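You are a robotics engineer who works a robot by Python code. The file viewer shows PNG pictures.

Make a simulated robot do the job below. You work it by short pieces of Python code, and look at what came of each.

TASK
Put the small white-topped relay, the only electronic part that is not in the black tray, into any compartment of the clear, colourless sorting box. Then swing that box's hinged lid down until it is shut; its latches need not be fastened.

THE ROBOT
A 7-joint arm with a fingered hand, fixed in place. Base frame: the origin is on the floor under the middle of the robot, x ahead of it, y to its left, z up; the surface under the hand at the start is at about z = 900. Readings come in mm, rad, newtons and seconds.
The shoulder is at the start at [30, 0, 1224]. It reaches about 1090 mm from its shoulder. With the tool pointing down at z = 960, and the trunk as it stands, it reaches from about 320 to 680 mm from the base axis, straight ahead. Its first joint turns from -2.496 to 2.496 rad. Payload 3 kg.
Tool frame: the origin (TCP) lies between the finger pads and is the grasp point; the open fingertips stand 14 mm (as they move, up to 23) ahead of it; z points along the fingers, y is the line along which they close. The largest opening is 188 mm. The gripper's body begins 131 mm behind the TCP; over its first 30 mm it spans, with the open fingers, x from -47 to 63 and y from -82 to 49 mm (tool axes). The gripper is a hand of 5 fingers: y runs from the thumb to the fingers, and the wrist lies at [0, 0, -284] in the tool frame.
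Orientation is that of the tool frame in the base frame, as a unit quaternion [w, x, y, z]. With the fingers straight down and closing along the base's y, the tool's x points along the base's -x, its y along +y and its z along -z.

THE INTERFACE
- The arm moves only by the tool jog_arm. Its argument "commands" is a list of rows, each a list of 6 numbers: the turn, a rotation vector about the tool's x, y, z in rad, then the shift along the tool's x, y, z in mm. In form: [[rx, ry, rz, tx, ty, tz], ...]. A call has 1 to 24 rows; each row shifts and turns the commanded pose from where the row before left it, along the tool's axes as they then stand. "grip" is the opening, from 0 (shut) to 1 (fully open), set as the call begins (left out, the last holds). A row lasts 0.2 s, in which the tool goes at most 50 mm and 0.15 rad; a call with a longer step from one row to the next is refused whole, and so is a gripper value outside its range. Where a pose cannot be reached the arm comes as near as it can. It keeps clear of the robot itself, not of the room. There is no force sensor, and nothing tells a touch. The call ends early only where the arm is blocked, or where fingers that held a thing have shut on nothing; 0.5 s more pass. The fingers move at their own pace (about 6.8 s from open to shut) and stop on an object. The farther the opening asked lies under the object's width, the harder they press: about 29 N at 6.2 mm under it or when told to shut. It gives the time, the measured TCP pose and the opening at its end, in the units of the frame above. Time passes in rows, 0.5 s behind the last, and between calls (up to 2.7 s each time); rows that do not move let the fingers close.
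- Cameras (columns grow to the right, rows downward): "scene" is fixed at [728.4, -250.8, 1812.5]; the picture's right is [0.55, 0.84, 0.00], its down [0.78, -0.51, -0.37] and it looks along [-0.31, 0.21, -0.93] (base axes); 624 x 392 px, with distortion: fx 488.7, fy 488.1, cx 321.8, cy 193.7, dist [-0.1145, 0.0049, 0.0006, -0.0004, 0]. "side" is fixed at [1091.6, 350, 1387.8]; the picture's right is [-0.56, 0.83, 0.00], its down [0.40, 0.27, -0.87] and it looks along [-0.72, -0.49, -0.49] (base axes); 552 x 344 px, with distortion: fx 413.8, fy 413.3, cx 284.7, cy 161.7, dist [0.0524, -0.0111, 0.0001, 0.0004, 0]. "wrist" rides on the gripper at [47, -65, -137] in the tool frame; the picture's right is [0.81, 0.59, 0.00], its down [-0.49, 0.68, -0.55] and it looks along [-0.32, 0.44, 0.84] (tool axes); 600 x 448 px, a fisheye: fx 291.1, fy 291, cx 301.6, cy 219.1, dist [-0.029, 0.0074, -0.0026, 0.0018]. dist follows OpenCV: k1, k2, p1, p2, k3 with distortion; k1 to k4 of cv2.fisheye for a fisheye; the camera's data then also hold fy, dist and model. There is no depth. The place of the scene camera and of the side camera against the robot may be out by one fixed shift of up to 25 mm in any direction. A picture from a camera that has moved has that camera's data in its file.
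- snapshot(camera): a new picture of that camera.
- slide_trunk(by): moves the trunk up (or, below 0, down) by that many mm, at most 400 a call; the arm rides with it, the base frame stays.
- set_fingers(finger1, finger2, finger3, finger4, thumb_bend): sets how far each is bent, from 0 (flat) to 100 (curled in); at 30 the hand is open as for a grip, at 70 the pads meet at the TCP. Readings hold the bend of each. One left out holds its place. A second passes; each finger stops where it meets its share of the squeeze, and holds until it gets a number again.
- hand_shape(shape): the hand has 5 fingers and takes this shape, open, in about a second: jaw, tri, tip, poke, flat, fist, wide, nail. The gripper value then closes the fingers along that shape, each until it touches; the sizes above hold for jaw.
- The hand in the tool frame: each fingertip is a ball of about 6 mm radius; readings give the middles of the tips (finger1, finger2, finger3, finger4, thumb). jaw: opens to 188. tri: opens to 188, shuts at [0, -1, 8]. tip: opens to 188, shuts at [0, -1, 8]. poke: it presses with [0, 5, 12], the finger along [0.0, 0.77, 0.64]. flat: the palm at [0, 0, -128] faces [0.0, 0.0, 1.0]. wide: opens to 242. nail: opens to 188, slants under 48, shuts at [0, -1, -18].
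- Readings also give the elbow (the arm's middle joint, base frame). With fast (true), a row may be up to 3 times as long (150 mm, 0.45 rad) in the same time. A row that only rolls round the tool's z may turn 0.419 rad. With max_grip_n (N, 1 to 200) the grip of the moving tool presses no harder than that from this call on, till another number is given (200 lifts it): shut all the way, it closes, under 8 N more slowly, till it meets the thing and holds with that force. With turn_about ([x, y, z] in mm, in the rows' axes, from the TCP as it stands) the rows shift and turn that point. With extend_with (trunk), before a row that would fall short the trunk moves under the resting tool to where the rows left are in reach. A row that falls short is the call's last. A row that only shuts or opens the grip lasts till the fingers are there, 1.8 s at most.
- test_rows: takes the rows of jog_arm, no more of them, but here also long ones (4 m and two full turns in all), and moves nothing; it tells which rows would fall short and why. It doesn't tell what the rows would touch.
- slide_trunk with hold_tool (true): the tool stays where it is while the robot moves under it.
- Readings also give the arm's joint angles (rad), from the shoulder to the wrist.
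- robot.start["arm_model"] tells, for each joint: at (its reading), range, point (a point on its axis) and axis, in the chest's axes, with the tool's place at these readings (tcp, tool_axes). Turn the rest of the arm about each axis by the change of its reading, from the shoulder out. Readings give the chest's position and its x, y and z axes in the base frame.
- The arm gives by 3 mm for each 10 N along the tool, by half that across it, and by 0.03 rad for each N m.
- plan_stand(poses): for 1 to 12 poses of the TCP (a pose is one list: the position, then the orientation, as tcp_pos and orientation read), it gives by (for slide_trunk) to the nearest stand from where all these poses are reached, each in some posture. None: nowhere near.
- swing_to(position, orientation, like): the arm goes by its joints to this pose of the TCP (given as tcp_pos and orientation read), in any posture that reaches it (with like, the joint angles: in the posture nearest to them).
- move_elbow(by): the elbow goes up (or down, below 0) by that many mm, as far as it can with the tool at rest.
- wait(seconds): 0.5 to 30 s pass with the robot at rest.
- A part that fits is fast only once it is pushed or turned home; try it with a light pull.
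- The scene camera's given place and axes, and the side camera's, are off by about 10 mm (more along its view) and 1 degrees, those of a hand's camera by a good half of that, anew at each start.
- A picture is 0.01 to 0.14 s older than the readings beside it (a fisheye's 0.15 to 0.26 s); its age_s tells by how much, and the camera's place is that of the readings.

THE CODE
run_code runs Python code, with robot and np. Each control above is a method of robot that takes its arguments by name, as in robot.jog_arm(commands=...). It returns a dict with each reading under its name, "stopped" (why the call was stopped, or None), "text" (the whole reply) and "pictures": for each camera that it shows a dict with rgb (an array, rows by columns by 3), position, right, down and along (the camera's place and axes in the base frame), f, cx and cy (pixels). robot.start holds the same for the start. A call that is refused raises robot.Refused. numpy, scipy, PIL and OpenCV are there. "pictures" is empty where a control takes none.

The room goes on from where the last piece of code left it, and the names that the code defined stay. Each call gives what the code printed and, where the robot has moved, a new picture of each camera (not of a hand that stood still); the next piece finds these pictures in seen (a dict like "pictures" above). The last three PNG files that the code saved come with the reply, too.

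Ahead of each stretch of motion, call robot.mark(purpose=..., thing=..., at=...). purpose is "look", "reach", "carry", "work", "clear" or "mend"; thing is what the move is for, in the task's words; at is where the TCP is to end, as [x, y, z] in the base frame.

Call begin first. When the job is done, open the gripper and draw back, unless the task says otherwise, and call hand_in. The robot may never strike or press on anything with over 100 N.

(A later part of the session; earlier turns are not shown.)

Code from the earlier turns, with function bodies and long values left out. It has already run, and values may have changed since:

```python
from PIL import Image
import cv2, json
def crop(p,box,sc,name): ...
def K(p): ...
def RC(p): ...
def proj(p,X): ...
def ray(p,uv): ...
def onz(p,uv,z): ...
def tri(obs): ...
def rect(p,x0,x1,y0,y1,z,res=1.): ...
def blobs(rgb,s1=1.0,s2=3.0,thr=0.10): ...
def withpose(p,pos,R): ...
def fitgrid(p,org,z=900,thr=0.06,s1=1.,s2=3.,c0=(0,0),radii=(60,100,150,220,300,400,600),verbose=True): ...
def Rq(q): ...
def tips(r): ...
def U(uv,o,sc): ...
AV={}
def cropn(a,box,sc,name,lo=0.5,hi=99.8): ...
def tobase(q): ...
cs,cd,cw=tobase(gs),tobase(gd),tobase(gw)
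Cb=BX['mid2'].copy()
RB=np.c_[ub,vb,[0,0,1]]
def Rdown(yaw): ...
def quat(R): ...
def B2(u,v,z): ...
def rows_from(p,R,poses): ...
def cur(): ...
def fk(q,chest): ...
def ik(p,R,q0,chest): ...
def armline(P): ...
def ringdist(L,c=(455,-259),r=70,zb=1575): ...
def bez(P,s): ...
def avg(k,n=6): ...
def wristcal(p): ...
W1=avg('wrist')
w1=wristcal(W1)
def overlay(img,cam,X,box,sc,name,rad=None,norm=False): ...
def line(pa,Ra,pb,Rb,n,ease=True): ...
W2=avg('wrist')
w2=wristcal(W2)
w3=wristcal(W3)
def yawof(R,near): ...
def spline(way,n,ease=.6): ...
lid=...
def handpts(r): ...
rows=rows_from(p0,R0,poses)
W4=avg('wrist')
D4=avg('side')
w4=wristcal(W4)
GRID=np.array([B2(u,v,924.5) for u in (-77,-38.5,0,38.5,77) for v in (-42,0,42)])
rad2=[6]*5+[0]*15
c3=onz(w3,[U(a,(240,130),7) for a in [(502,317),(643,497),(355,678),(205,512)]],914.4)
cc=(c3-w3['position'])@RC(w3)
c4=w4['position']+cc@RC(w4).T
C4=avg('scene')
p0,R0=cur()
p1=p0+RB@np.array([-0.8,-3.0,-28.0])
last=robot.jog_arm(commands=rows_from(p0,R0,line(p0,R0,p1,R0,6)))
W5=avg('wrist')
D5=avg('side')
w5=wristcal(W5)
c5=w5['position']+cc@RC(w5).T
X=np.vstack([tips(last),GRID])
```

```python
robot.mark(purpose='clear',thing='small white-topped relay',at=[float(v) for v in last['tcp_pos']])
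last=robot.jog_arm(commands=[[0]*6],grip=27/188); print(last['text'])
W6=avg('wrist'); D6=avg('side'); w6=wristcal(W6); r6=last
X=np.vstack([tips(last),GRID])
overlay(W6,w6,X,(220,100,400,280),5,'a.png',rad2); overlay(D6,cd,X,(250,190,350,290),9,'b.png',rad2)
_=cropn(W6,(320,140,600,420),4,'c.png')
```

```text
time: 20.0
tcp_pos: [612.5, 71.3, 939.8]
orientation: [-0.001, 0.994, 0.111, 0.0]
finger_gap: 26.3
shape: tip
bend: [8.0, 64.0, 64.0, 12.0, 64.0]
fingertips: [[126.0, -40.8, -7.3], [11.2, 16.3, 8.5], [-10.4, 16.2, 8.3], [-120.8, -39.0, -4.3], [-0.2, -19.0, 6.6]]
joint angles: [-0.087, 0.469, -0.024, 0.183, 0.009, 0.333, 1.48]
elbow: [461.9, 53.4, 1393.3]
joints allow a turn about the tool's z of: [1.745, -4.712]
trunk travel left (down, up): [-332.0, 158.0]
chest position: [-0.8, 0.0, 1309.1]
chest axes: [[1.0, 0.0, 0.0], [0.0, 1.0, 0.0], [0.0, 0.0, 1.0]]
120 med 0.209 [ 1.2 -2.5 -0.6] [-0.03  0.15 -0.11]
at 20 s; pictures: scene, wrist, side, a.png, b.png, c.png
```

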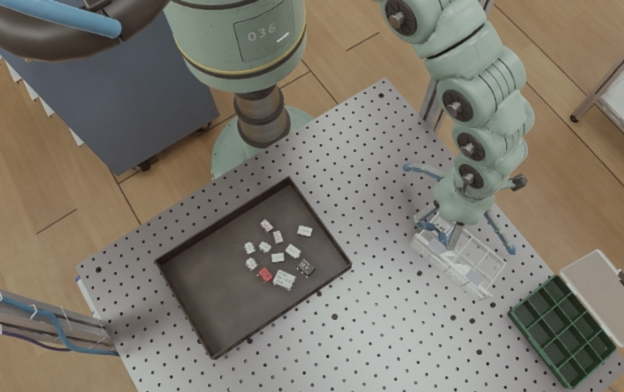

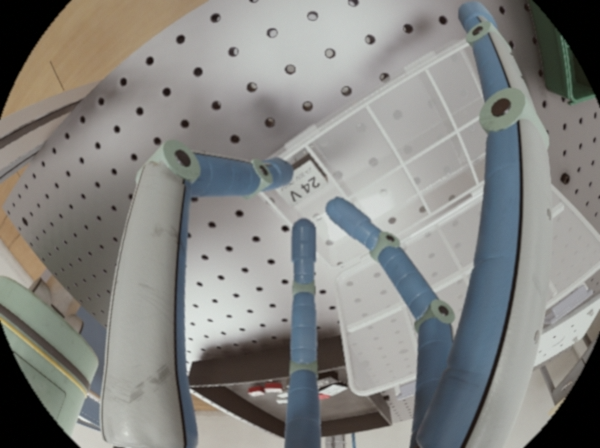

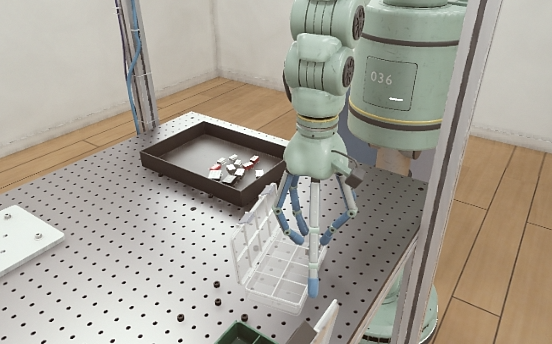

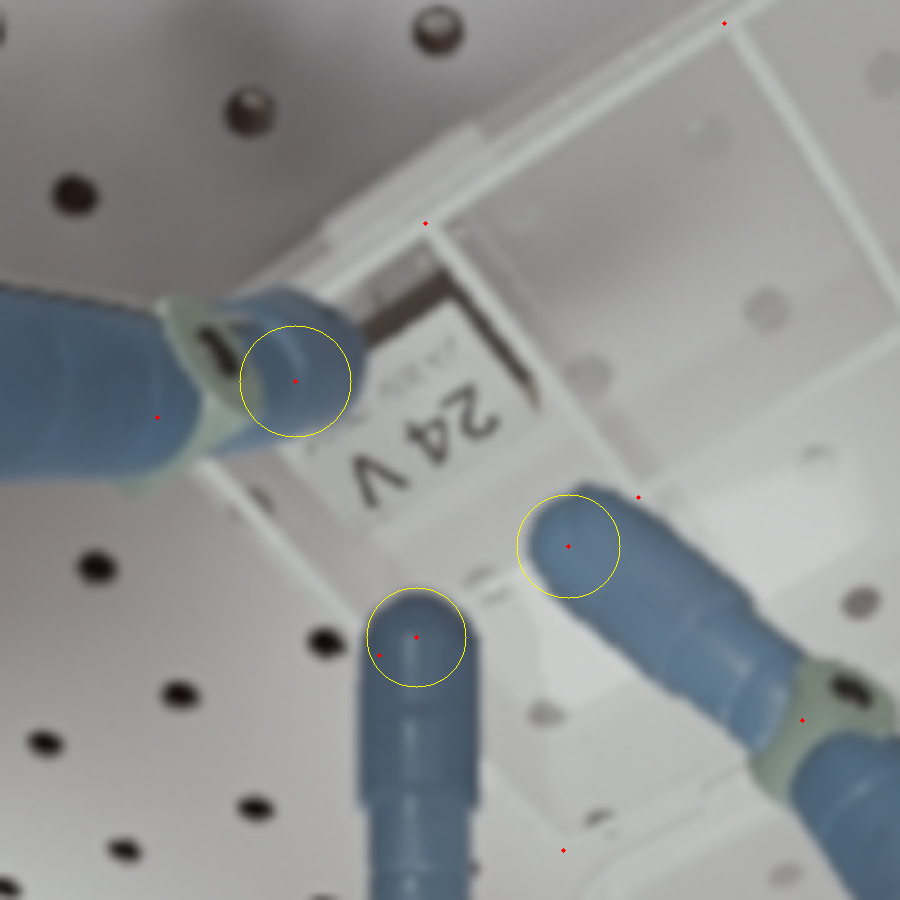

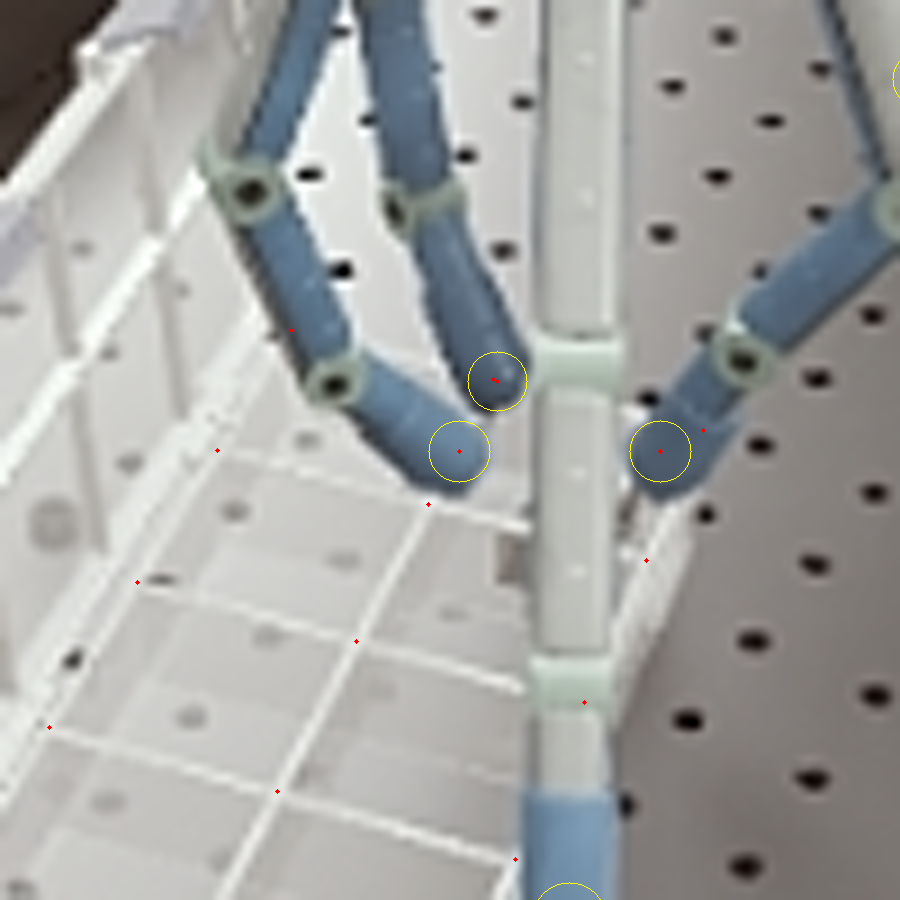

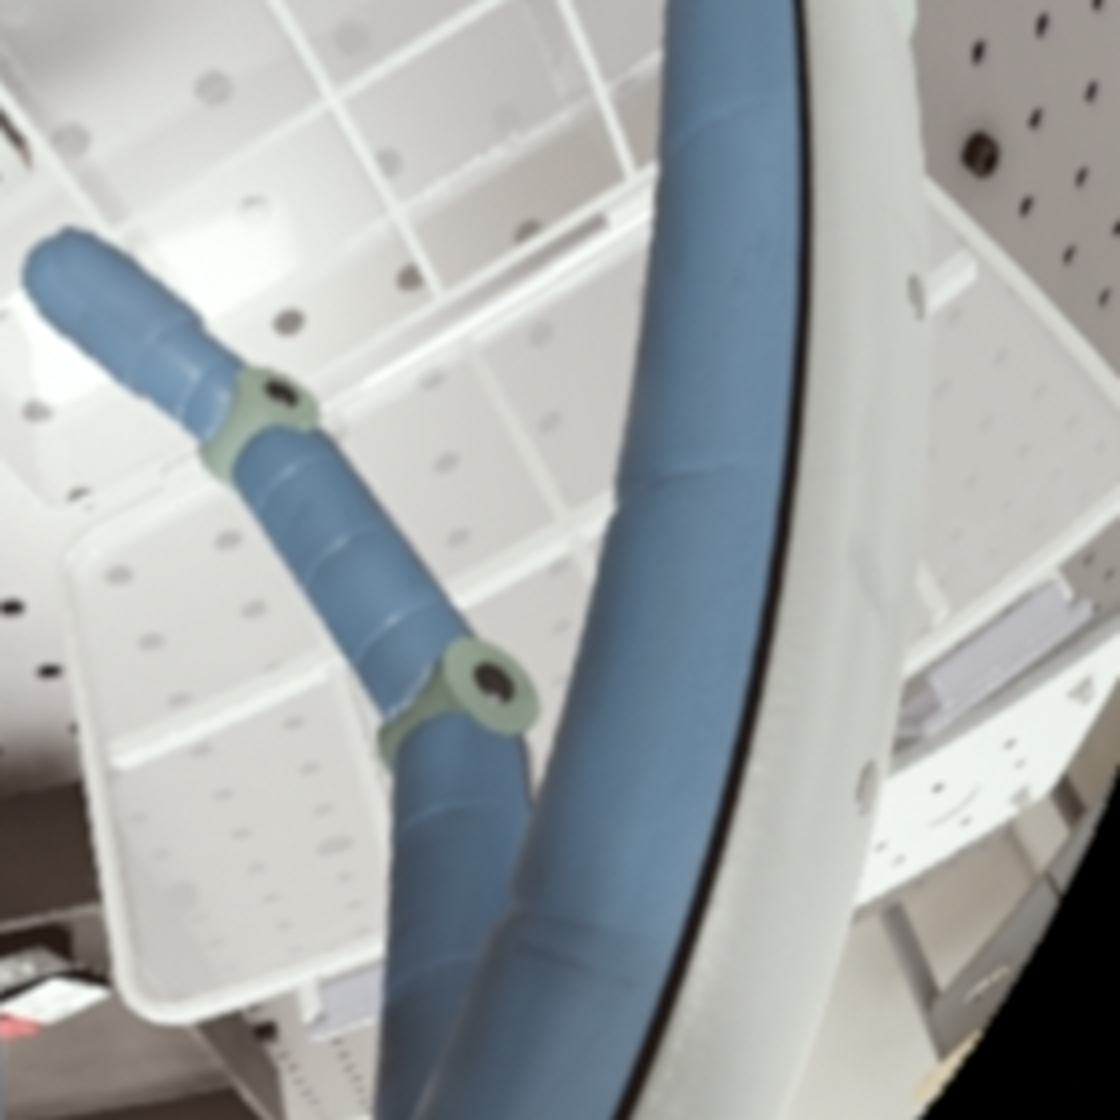

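```python
def rectplane(img,cam,u,sc=7,v0=-85,v1=-15,z0=895,z1=1035):
    vs=np.arange(v0,v1,1/sc); zs=np.arange(z1,z0,-1/sc); V,Z=np.meshgrid(vs,zs)
    X=Cb+np.c_[np.full(V.size,u),V.ravel(),Z.ravel()]@RB.T
    uv=proj(cam,X).astype(np.float32); a=cv2.remap(np.float32(img),uv[:,0].reshape(V.shape),uv[:,1].reshape(V.shape),cv2.INTER_CUBIC)
    l,h=np.percentile(a[a>5],[8,99.8]); a=(np.clip((a-l)/(h-l),0,1)*255).astype(np.uint8)
    for v in range(int(np.ceil(v0/10)*10),v1,10):
        for z in range(int(np.ceil(z0/10)*10),z1,10): cv2.circle(a,(int((v-v0)*sc),int((z1-z)*sc)),1,(255,0,0),-1)
        cv2.putText(a,str(v),(int((v-v0)*sc)-12,12),0,.4,(255,0,0))
    for z in range(int(np.ceil(z0/10)*10),z1,10): cv2.putText(a,str(z),(0,int((z1-z)*sc)+4),0,.4,(255,0,0))
    return a
Image.fromarray(np.hstack([rectplane(AV['side'],cd,78),rectplane(W4['rgb'],w4,77),rectplane(W5['rgb'],w5,77)])).save('a.png')
Image.fromarray(np.hstack([rectplane(W1['rgb'],w1,-77),rectplane(W2['rgb'],w2,-77),rectplane(W6['rgb'],w6,-77)])).save('b.png')
_=cropn(W1,(0,0,180,250),4,'c.png')
```

```text
at 20 s; pictures: a.png, b.png, c.png
```

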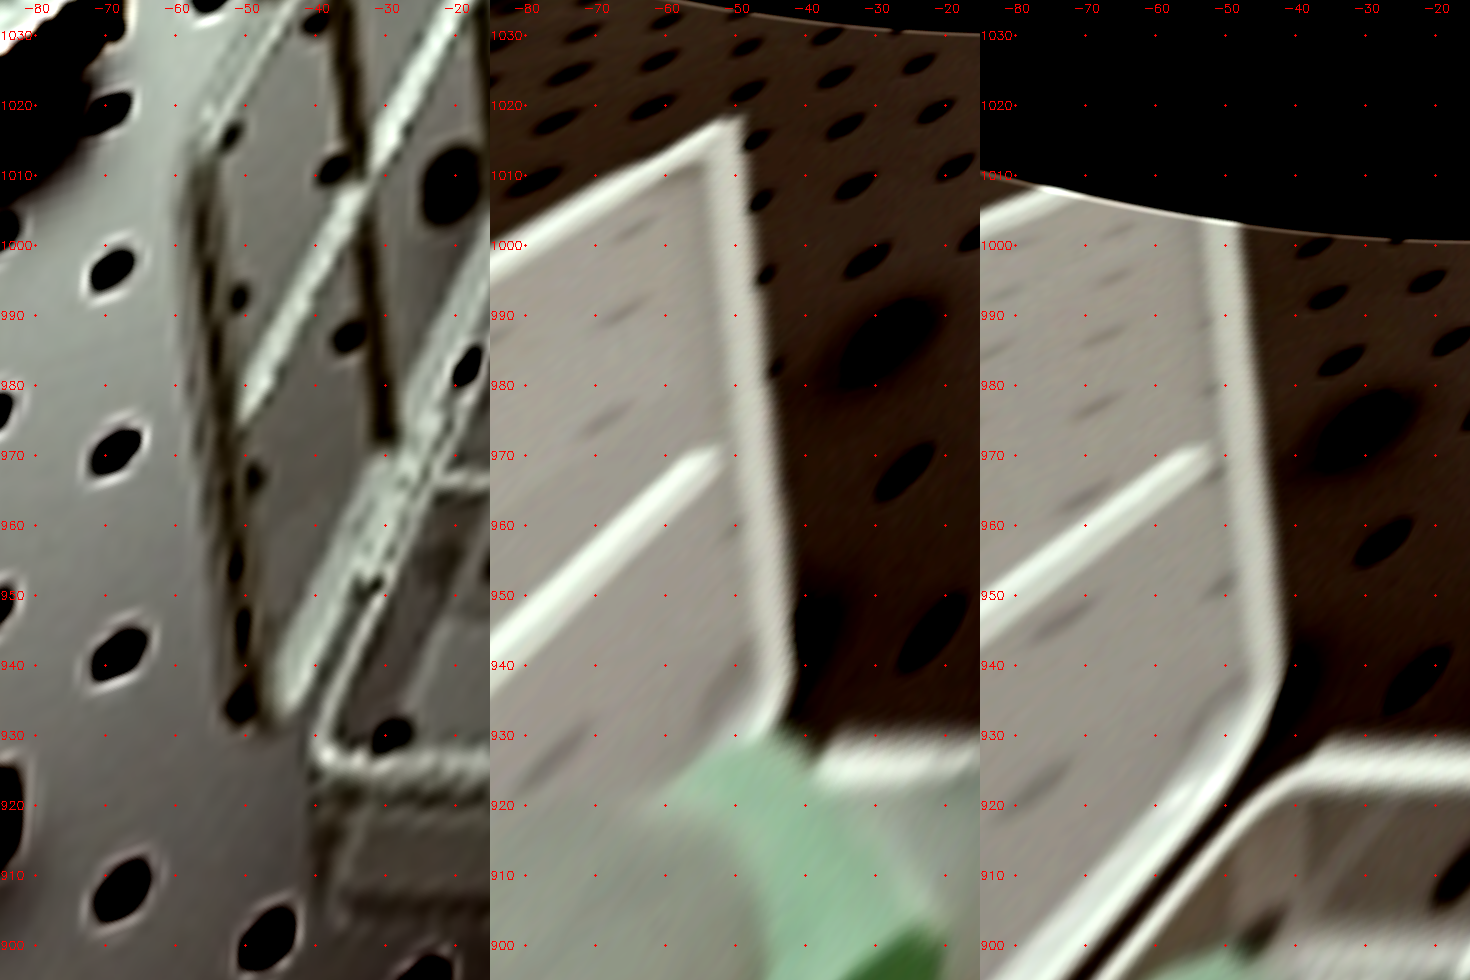

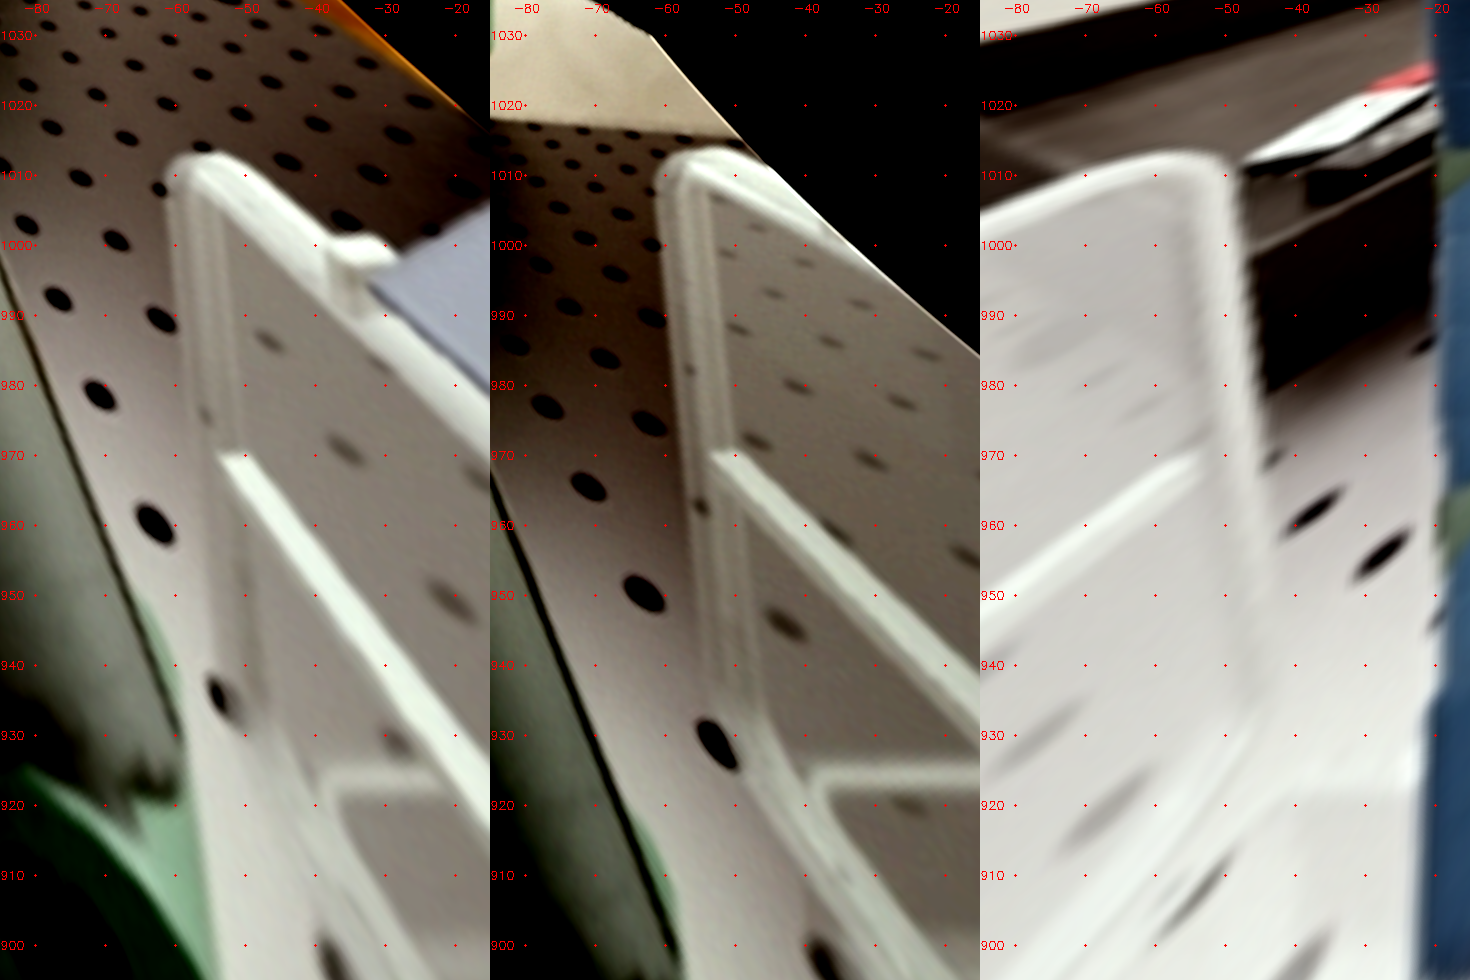

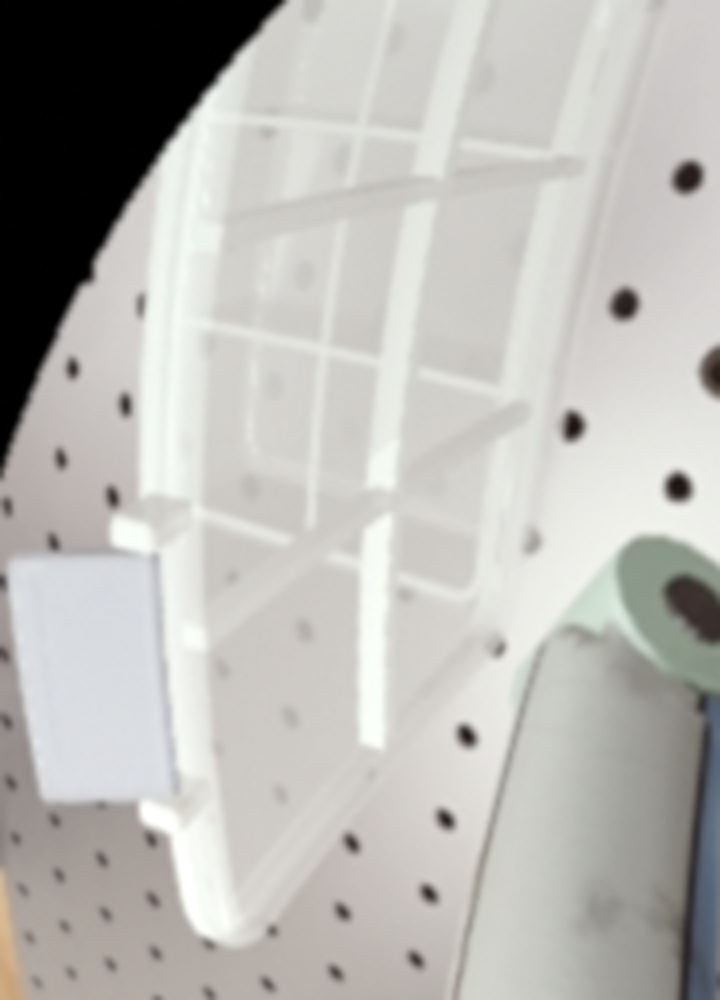

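```python
RL_=Rdown(-166.9); UL=-15; FY=30.
def arc(th,rho=70,n=14.7):
    t=np.radians(th); return B2(UL,-45+rho*np.cos(t)-n*np.sin(t)+FY,925+rho*np.sin(t)+n*np.cos(t)+8.3)
p0,R0=cur()
way=[p0,B2(-57,22,975),B2(-50,22,1025),B2(-35,5,1056),B2(-22,-30,1058),B2(UL,-48,1042),B2(UL,-49,1020),arc(96,n=24)]
Wp=spline(way,18); poses=[(w,RL_) for w in Wp]
H=handpts({'fingertips':[[130,-42,-10],[22,30,8],[-22,30,8],[-130,-42,-10],[0,-38,8]]})
for p,R in poses:
    F=p+H@R.T; print(p.round(0),np.linalg.norm(F[:,None]-lid[None],axis=2).min().round(0))
rows=rows_from(p0,R0,poses)
print(robot.test_rows(commands=rows_from(p0,R0,poses+[(arc(a),RL_) for a in (90,70,50,30,15,0)]))['text'])
```

```text
[613.  72. 946.] 23.0
[613.  73. 955.] 22.0
[613.  73. 965.] 21.0
[613.  74. 977.] 20.0
[614.  75. 991.] 22.0
[ 616.   75. 1006.] 26.0
[ 619.   76. 1021.] 31.0
[ 624.   74. 1037.] 34.0
[ 633.   67. 1052.] 33.0
[ 642.   58. 1057.] 28.0
[ 651.   44. 1058.] 25.0
[ 659.   31. 1058.] 26.0
[ 667.   19. 1050.] 23.0
[ 670.   15. 1038.] 19.0
[ 670.   14. 1026.] 20.0
[ 670.   15. 1015.] 21.0
[ 670.   16. 1007.] 21.0
[ 669.   17. 1000.] 21.0
every row is in reach
fingertips at the last pose, as now bent (base frame): [[760.0, 185.0, 954.0], [661.0, 103.0, 940.0], [639.0, 98.0, 940.0], [520.0, 126.0, 953.0], [642.0, 134.0, 941.0]]
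at 20 s; pictures: scene, wrist, side
```

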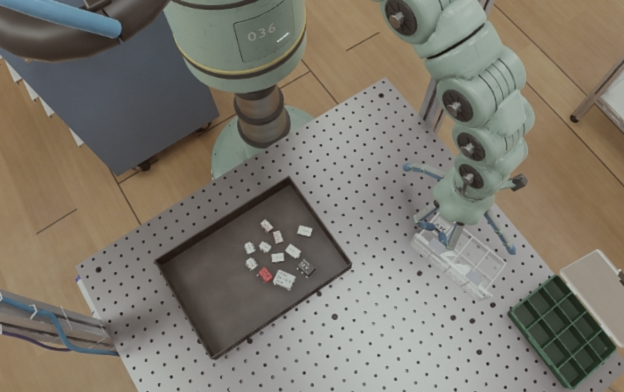

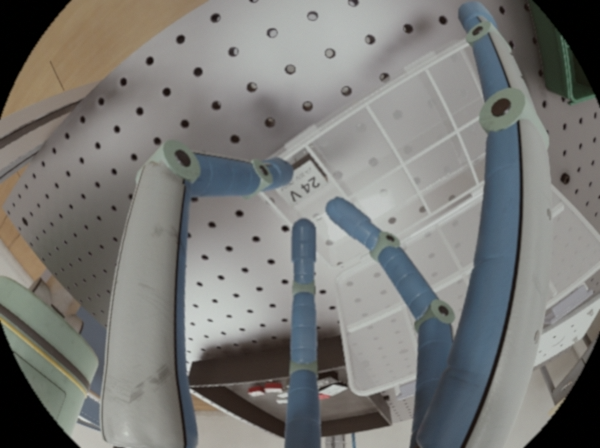

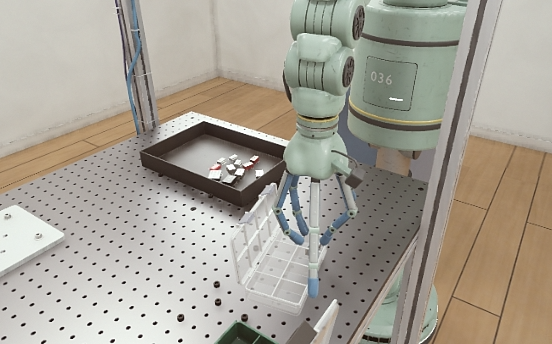

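```python
robot.mark(purpose='clear',thing='small white-topped relay',at=[float(v) for v in poses[4][0]])
last=robot.jog_arm(commands=rows[:5]); print(last['stopped'],last['tcp_pos'])
if not last['stopped']:
    robot.mark(purpose='reach',thing="clear sorting box's hinged lid",at=[float(v) for v in poses[-1][0]])
    last=robot.jog_arm(commands=rows[5:],grip=60/188); print(last['text'])
W7=avg('wrist'); D7=avg('side'); w7=wristcal(W7); r7=last
print(((tips(last)-Cb)@RB).round(1))
overlay(D7,cd,np.vstack([tips(last),GRID]),(200,150,350,325),6,'b.png',rad2)
```

```text
None [614.2, 76.0, 989.7]
time: 24.5
tcp_pos: [669.5, 17.7, 1001.1]
orientation: [0.0, 0.993, 0.116, -0.001]
finger_gap: 59.1
shape: tip
bend: [0.0, 57.0, 57.0, 0.0, 57.0]
fingertips: [[137.7, -45.4, -18.3], [21.2, 29.6, 8.3], [-20.9, 29.4, 7.7], [-134.1, -44.1, -14.5], [0.5, -36.1, 7.1]]
joint angles: [0.014, 0.522, -0.028, 0.028, 0.0, 0.489, 1.382]
elbow: [473.9, 8.9, 1386.3]
joints allow a turn about the tool's z of: [1.745, -4.363]
trunk travel left (down, up): [-332.0, 158.0]
chest position: [-0.7, 0.4, 1307.8]
chest axes: [[1.0, 0.0, 0.0], [0.0, 1.0, 0.0], [0.0, 0.0, 1.0]]
166 med 0.153 [ 2.  -2.7  1.6] [ 0.12  0.1  -0.06]
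[[ 1.2280e+02  3.0000e-01  1.0191e+03]
 [ 6.5000e+00 -7.5200e+01  9.9280e+02]
 [-3.5600e+01 -7.5100e+01  9.9340e+02]
 [-1.4900e+02 -2.1000e+00  1.0159e+03]
 [-1.4500e+01 -9.5000e+00  9.9400e+02]]
at 25 s; pictures: scene, wrist, side, b.png
```

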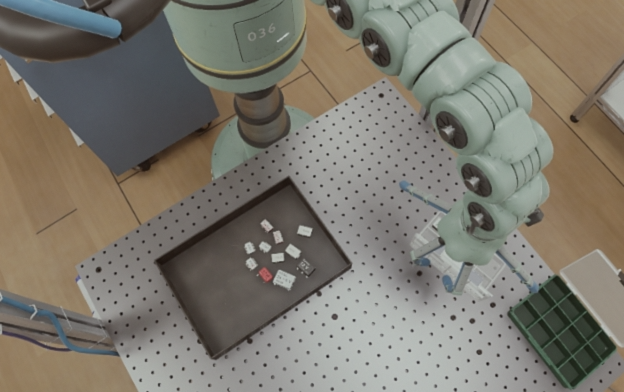

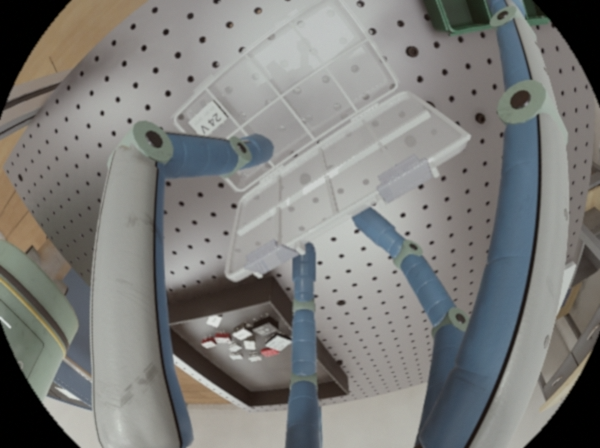

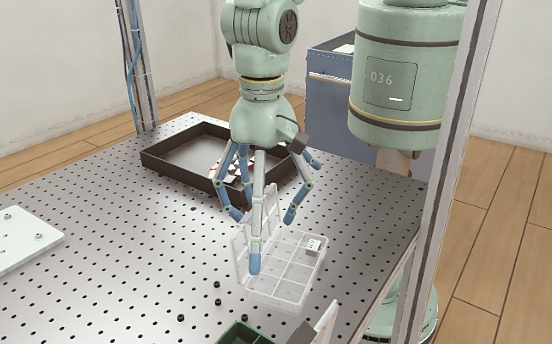

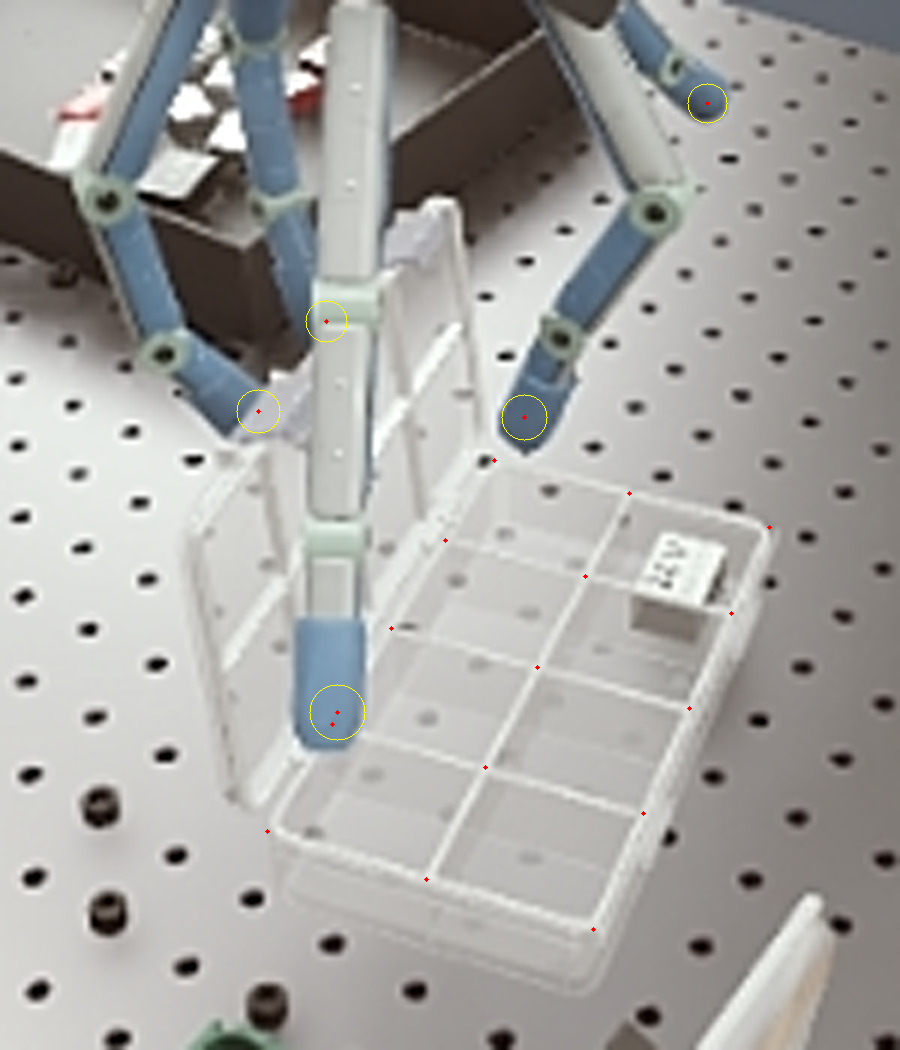

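```python
p0,R0=cur()
poses=[(arc(96,n=18),RL_)]+[(arc(a),RL_) for a in (95,92,88,84,79,74,68,62,56,50,45,41)]
robot.mark(purpose='work',thing="clear sorting box's hinged lid",at=[float(v) for v in arc(0)])
last=robot.jog_arm(commands=rows_from(p0,R0,poses)); print(last['text'])
W8=avg('wrist'); D8=avg('side'); w8=wristcal(W8); r8=last
print(((tips(last)-Cb)@RB).round(1))
overlay(D8,cd,np.vstack([tips(last),GRID]),(210,150,360,325),6,'b.png',rad2)
```

```text
time: 27.6
tcp_pos: [652.7, 90.5, 988.7]
orientation: [0.0, 0.993, 0.116, -0.001]
finger_gap: 59.1
shape: tip
bend: [0.0, 57.0, 57.0, 0.0, 57.0]
fingertips: [[137.7, -45.4, -18.3], [21.2, 29.6, 8.3], [-20.9, 29.4, 7.7], [-134.1, -44.1, -14.5], [0.5, -36.1, 7.1]]
joint angles: [-0.061, 0.503, -0.058, 0.072, 0.007, 0.45, 1.513]
elbow: [468.6, 56.7, 1390.1]
joints allow a turn about the tool's z of: [1.571, -4.538]
trunk travel left (down, up): [-332.0, 158.0]
chest position: [-0.6, 0.3, 1307.8]
chest axes: [[1.0, 0.0, -0.0001], [0.0, 1.0, 0.0001], [0.0001, -0.0001, 1.0]]
159 med 0.189 [ 0.9 -3.5 -2.2] [ 0.07  0.07 -0.01]
[[ 1.2290e+02  7.5000e+01  1.0067e+03]
 [ 6.6000e+00 -5.0000e-01  9.8040e+02]
 [-3.5500e+01 -4.0000e-01  9.8100e+02]
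 [-1.4890e+02  7.2700e+01  1.0035e+03]
 [-1.4300e+01  6.5200e+01  9.8160e+02]]
at 28 s; pictures: scene, wrist, side, b.png
```

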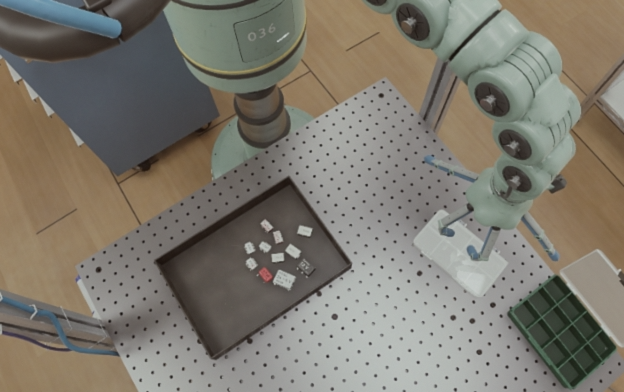

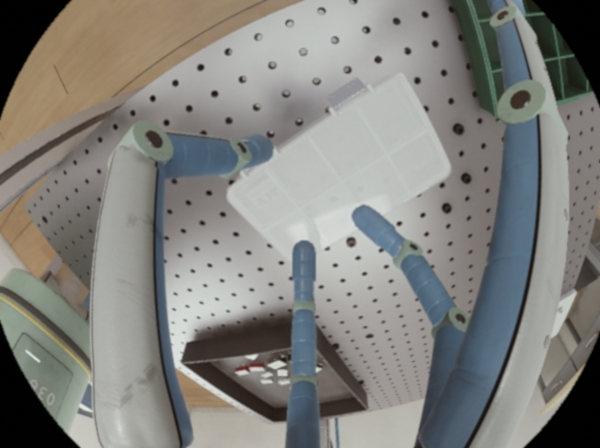

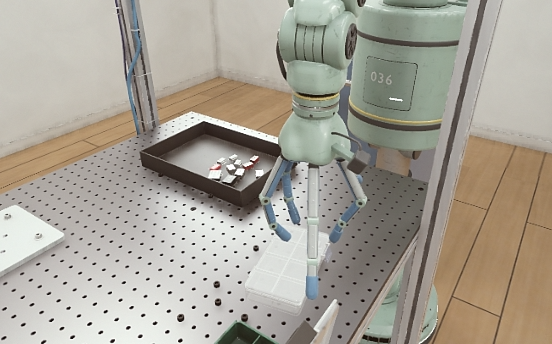

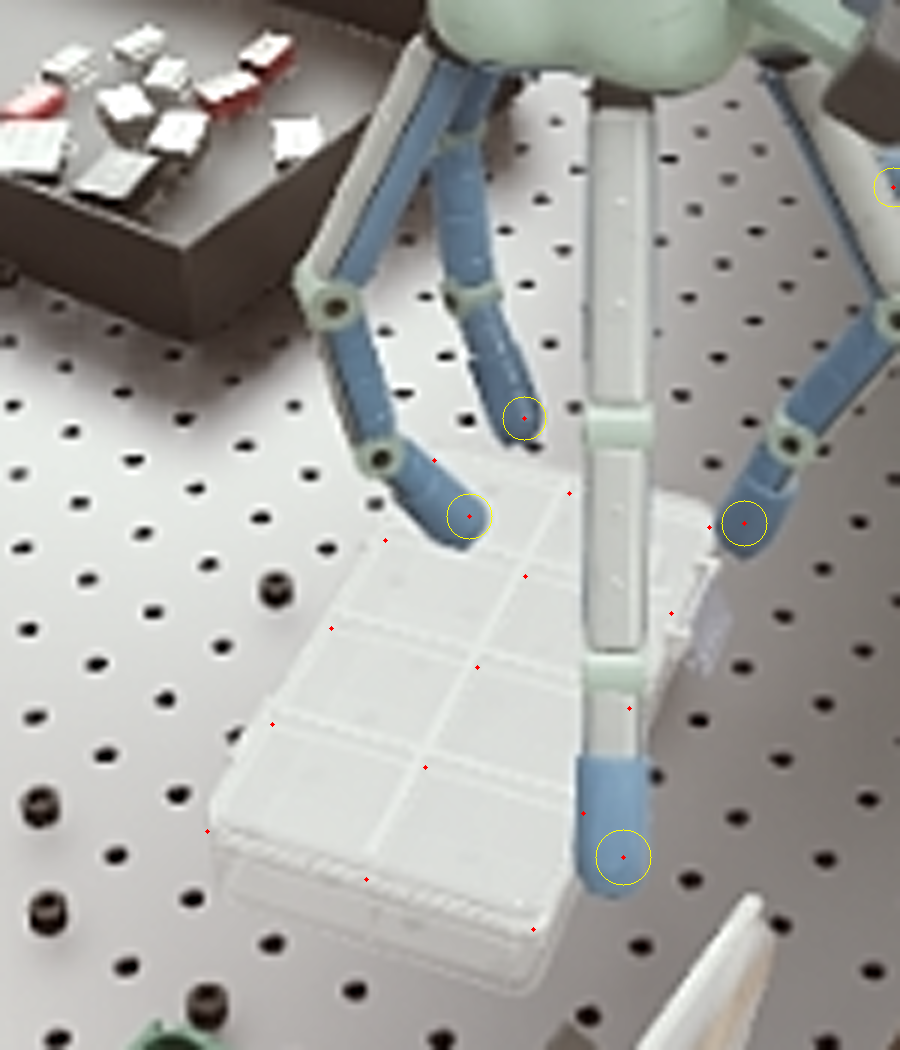

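```python
D8=avg('side',12); W8=avg('wrist',16)
Image.fromarray(np.vstack([rectplane(AV['side'],cd,78,9,-60,60,890,945),rectplane(D8['rgb'],cd,78,9,-60,60,890,945)])).save('a.png')
_=cropn(W8,(215,60,465,270),4,'b.png',35,99.9)
_=cropn(D8,(238,215,338,322),10,'c.png',35,99.9)
```

```text
at 28 s; pictures: a.png, b.png, c.png
```

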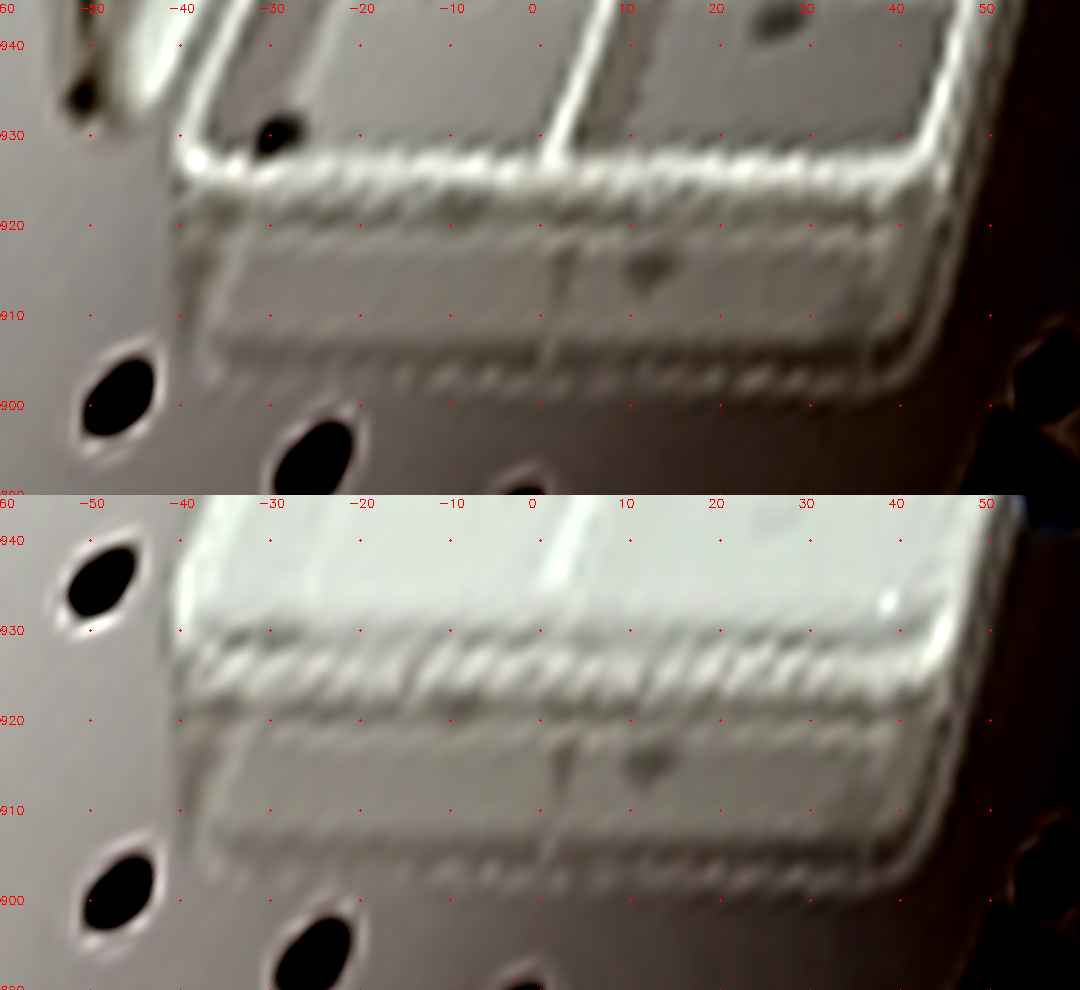

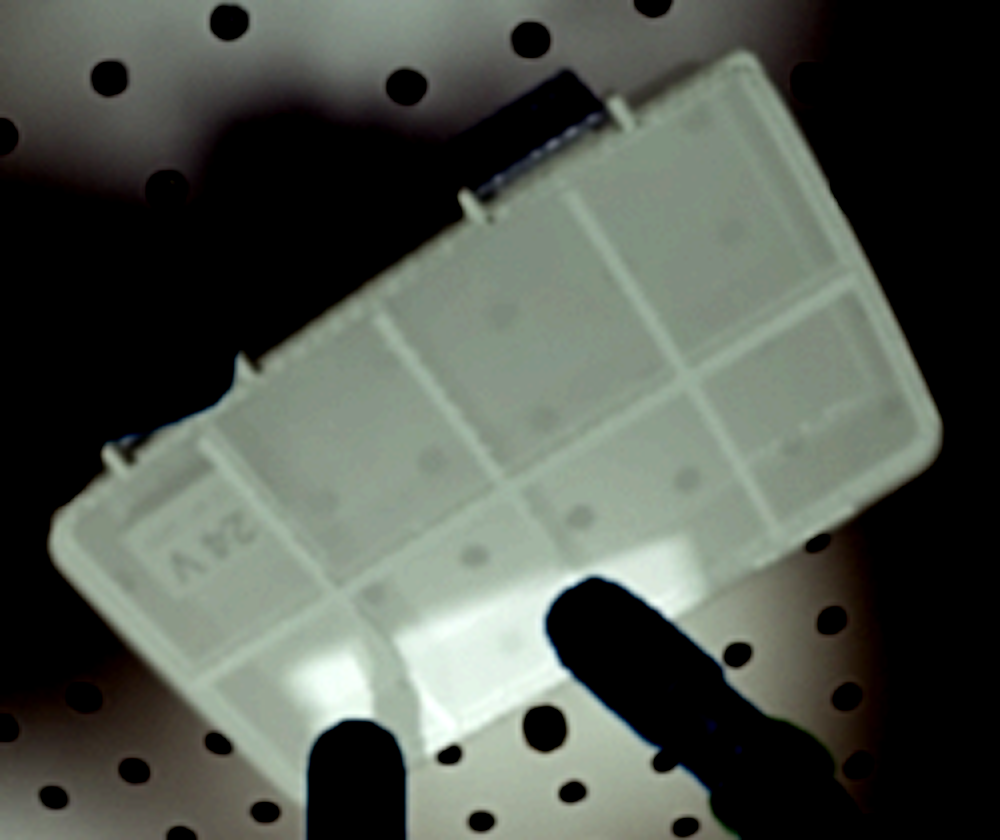

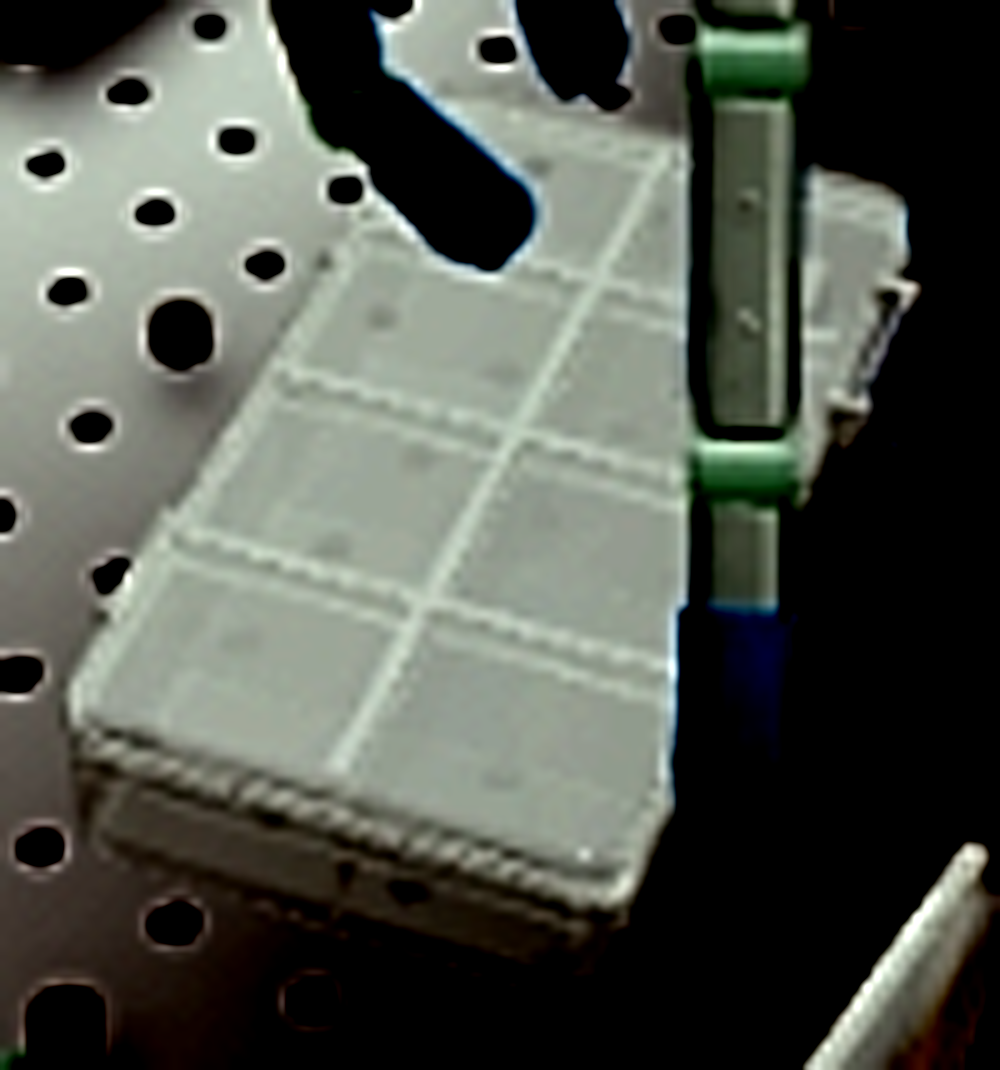

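```python
p0,R0=cur(); p1=np.array([622.,35,1070])
rows=rows_from(p0,R0,line(p0,R0,p1,RL_,9))
robot.mark(purpose='clear',thing="clear sorting box's hinged lid",at=[622,35,1070])
last=robot.jog_arm(commands=rows,grip=1); print(last['text'])
D9=avg('side',8); W9=avg('wrist',12); C9=avg('scene')
Image.fromarray(rectplane(D9['rgb'],cd,78,9,-60,60,890,945)).save('a.png')
_=cropn(D9,(238,215,338,322),9,'b.png',10,99.9)
Image.fromarray(np.clip(np.abs(C9['rgb']-AV['scene'])*4,0,255).astype(np.uint8)).resize((1248,784)).save('c.png')
```

```text
time: 29.9
tcp_pos: [623.0, 34.5, 1070.7]
orientation: [0.0, 0.994, 0.112, 0.001]
finger_gap: 188.1
shape: tip
bend: [0.0, 30.0, 30.0, 0.0, 30.0]
fingertips: [[137.7, -45.4, -18.3], [58.8, 80.3, 9.2], [-59.0, 80.7, 8.6], [-134.1, -44.1, -14.5], [0.4, -99.8, 8.1]]
joint angles: [-0.017, 0.387, -0.028, 0.185, 0.026, 0.414, 1.41]
elbow: [442.3, 19.8, 1490.7]
joints allow a turn about the tool's z of: [1.571, -4.538]
trunk travel left (down, up): [-332.0, 158.0]
chest position: [-0.5, 0.4, 1307.8]
chest axes: [[1.0, 0.0, -0.0002], [0.0, 1.0, 0.0], [0.0002, 0.0, 1.0]]
at 30 s; pictures: scene, wrist, side, a.png, b.png, c.png
```

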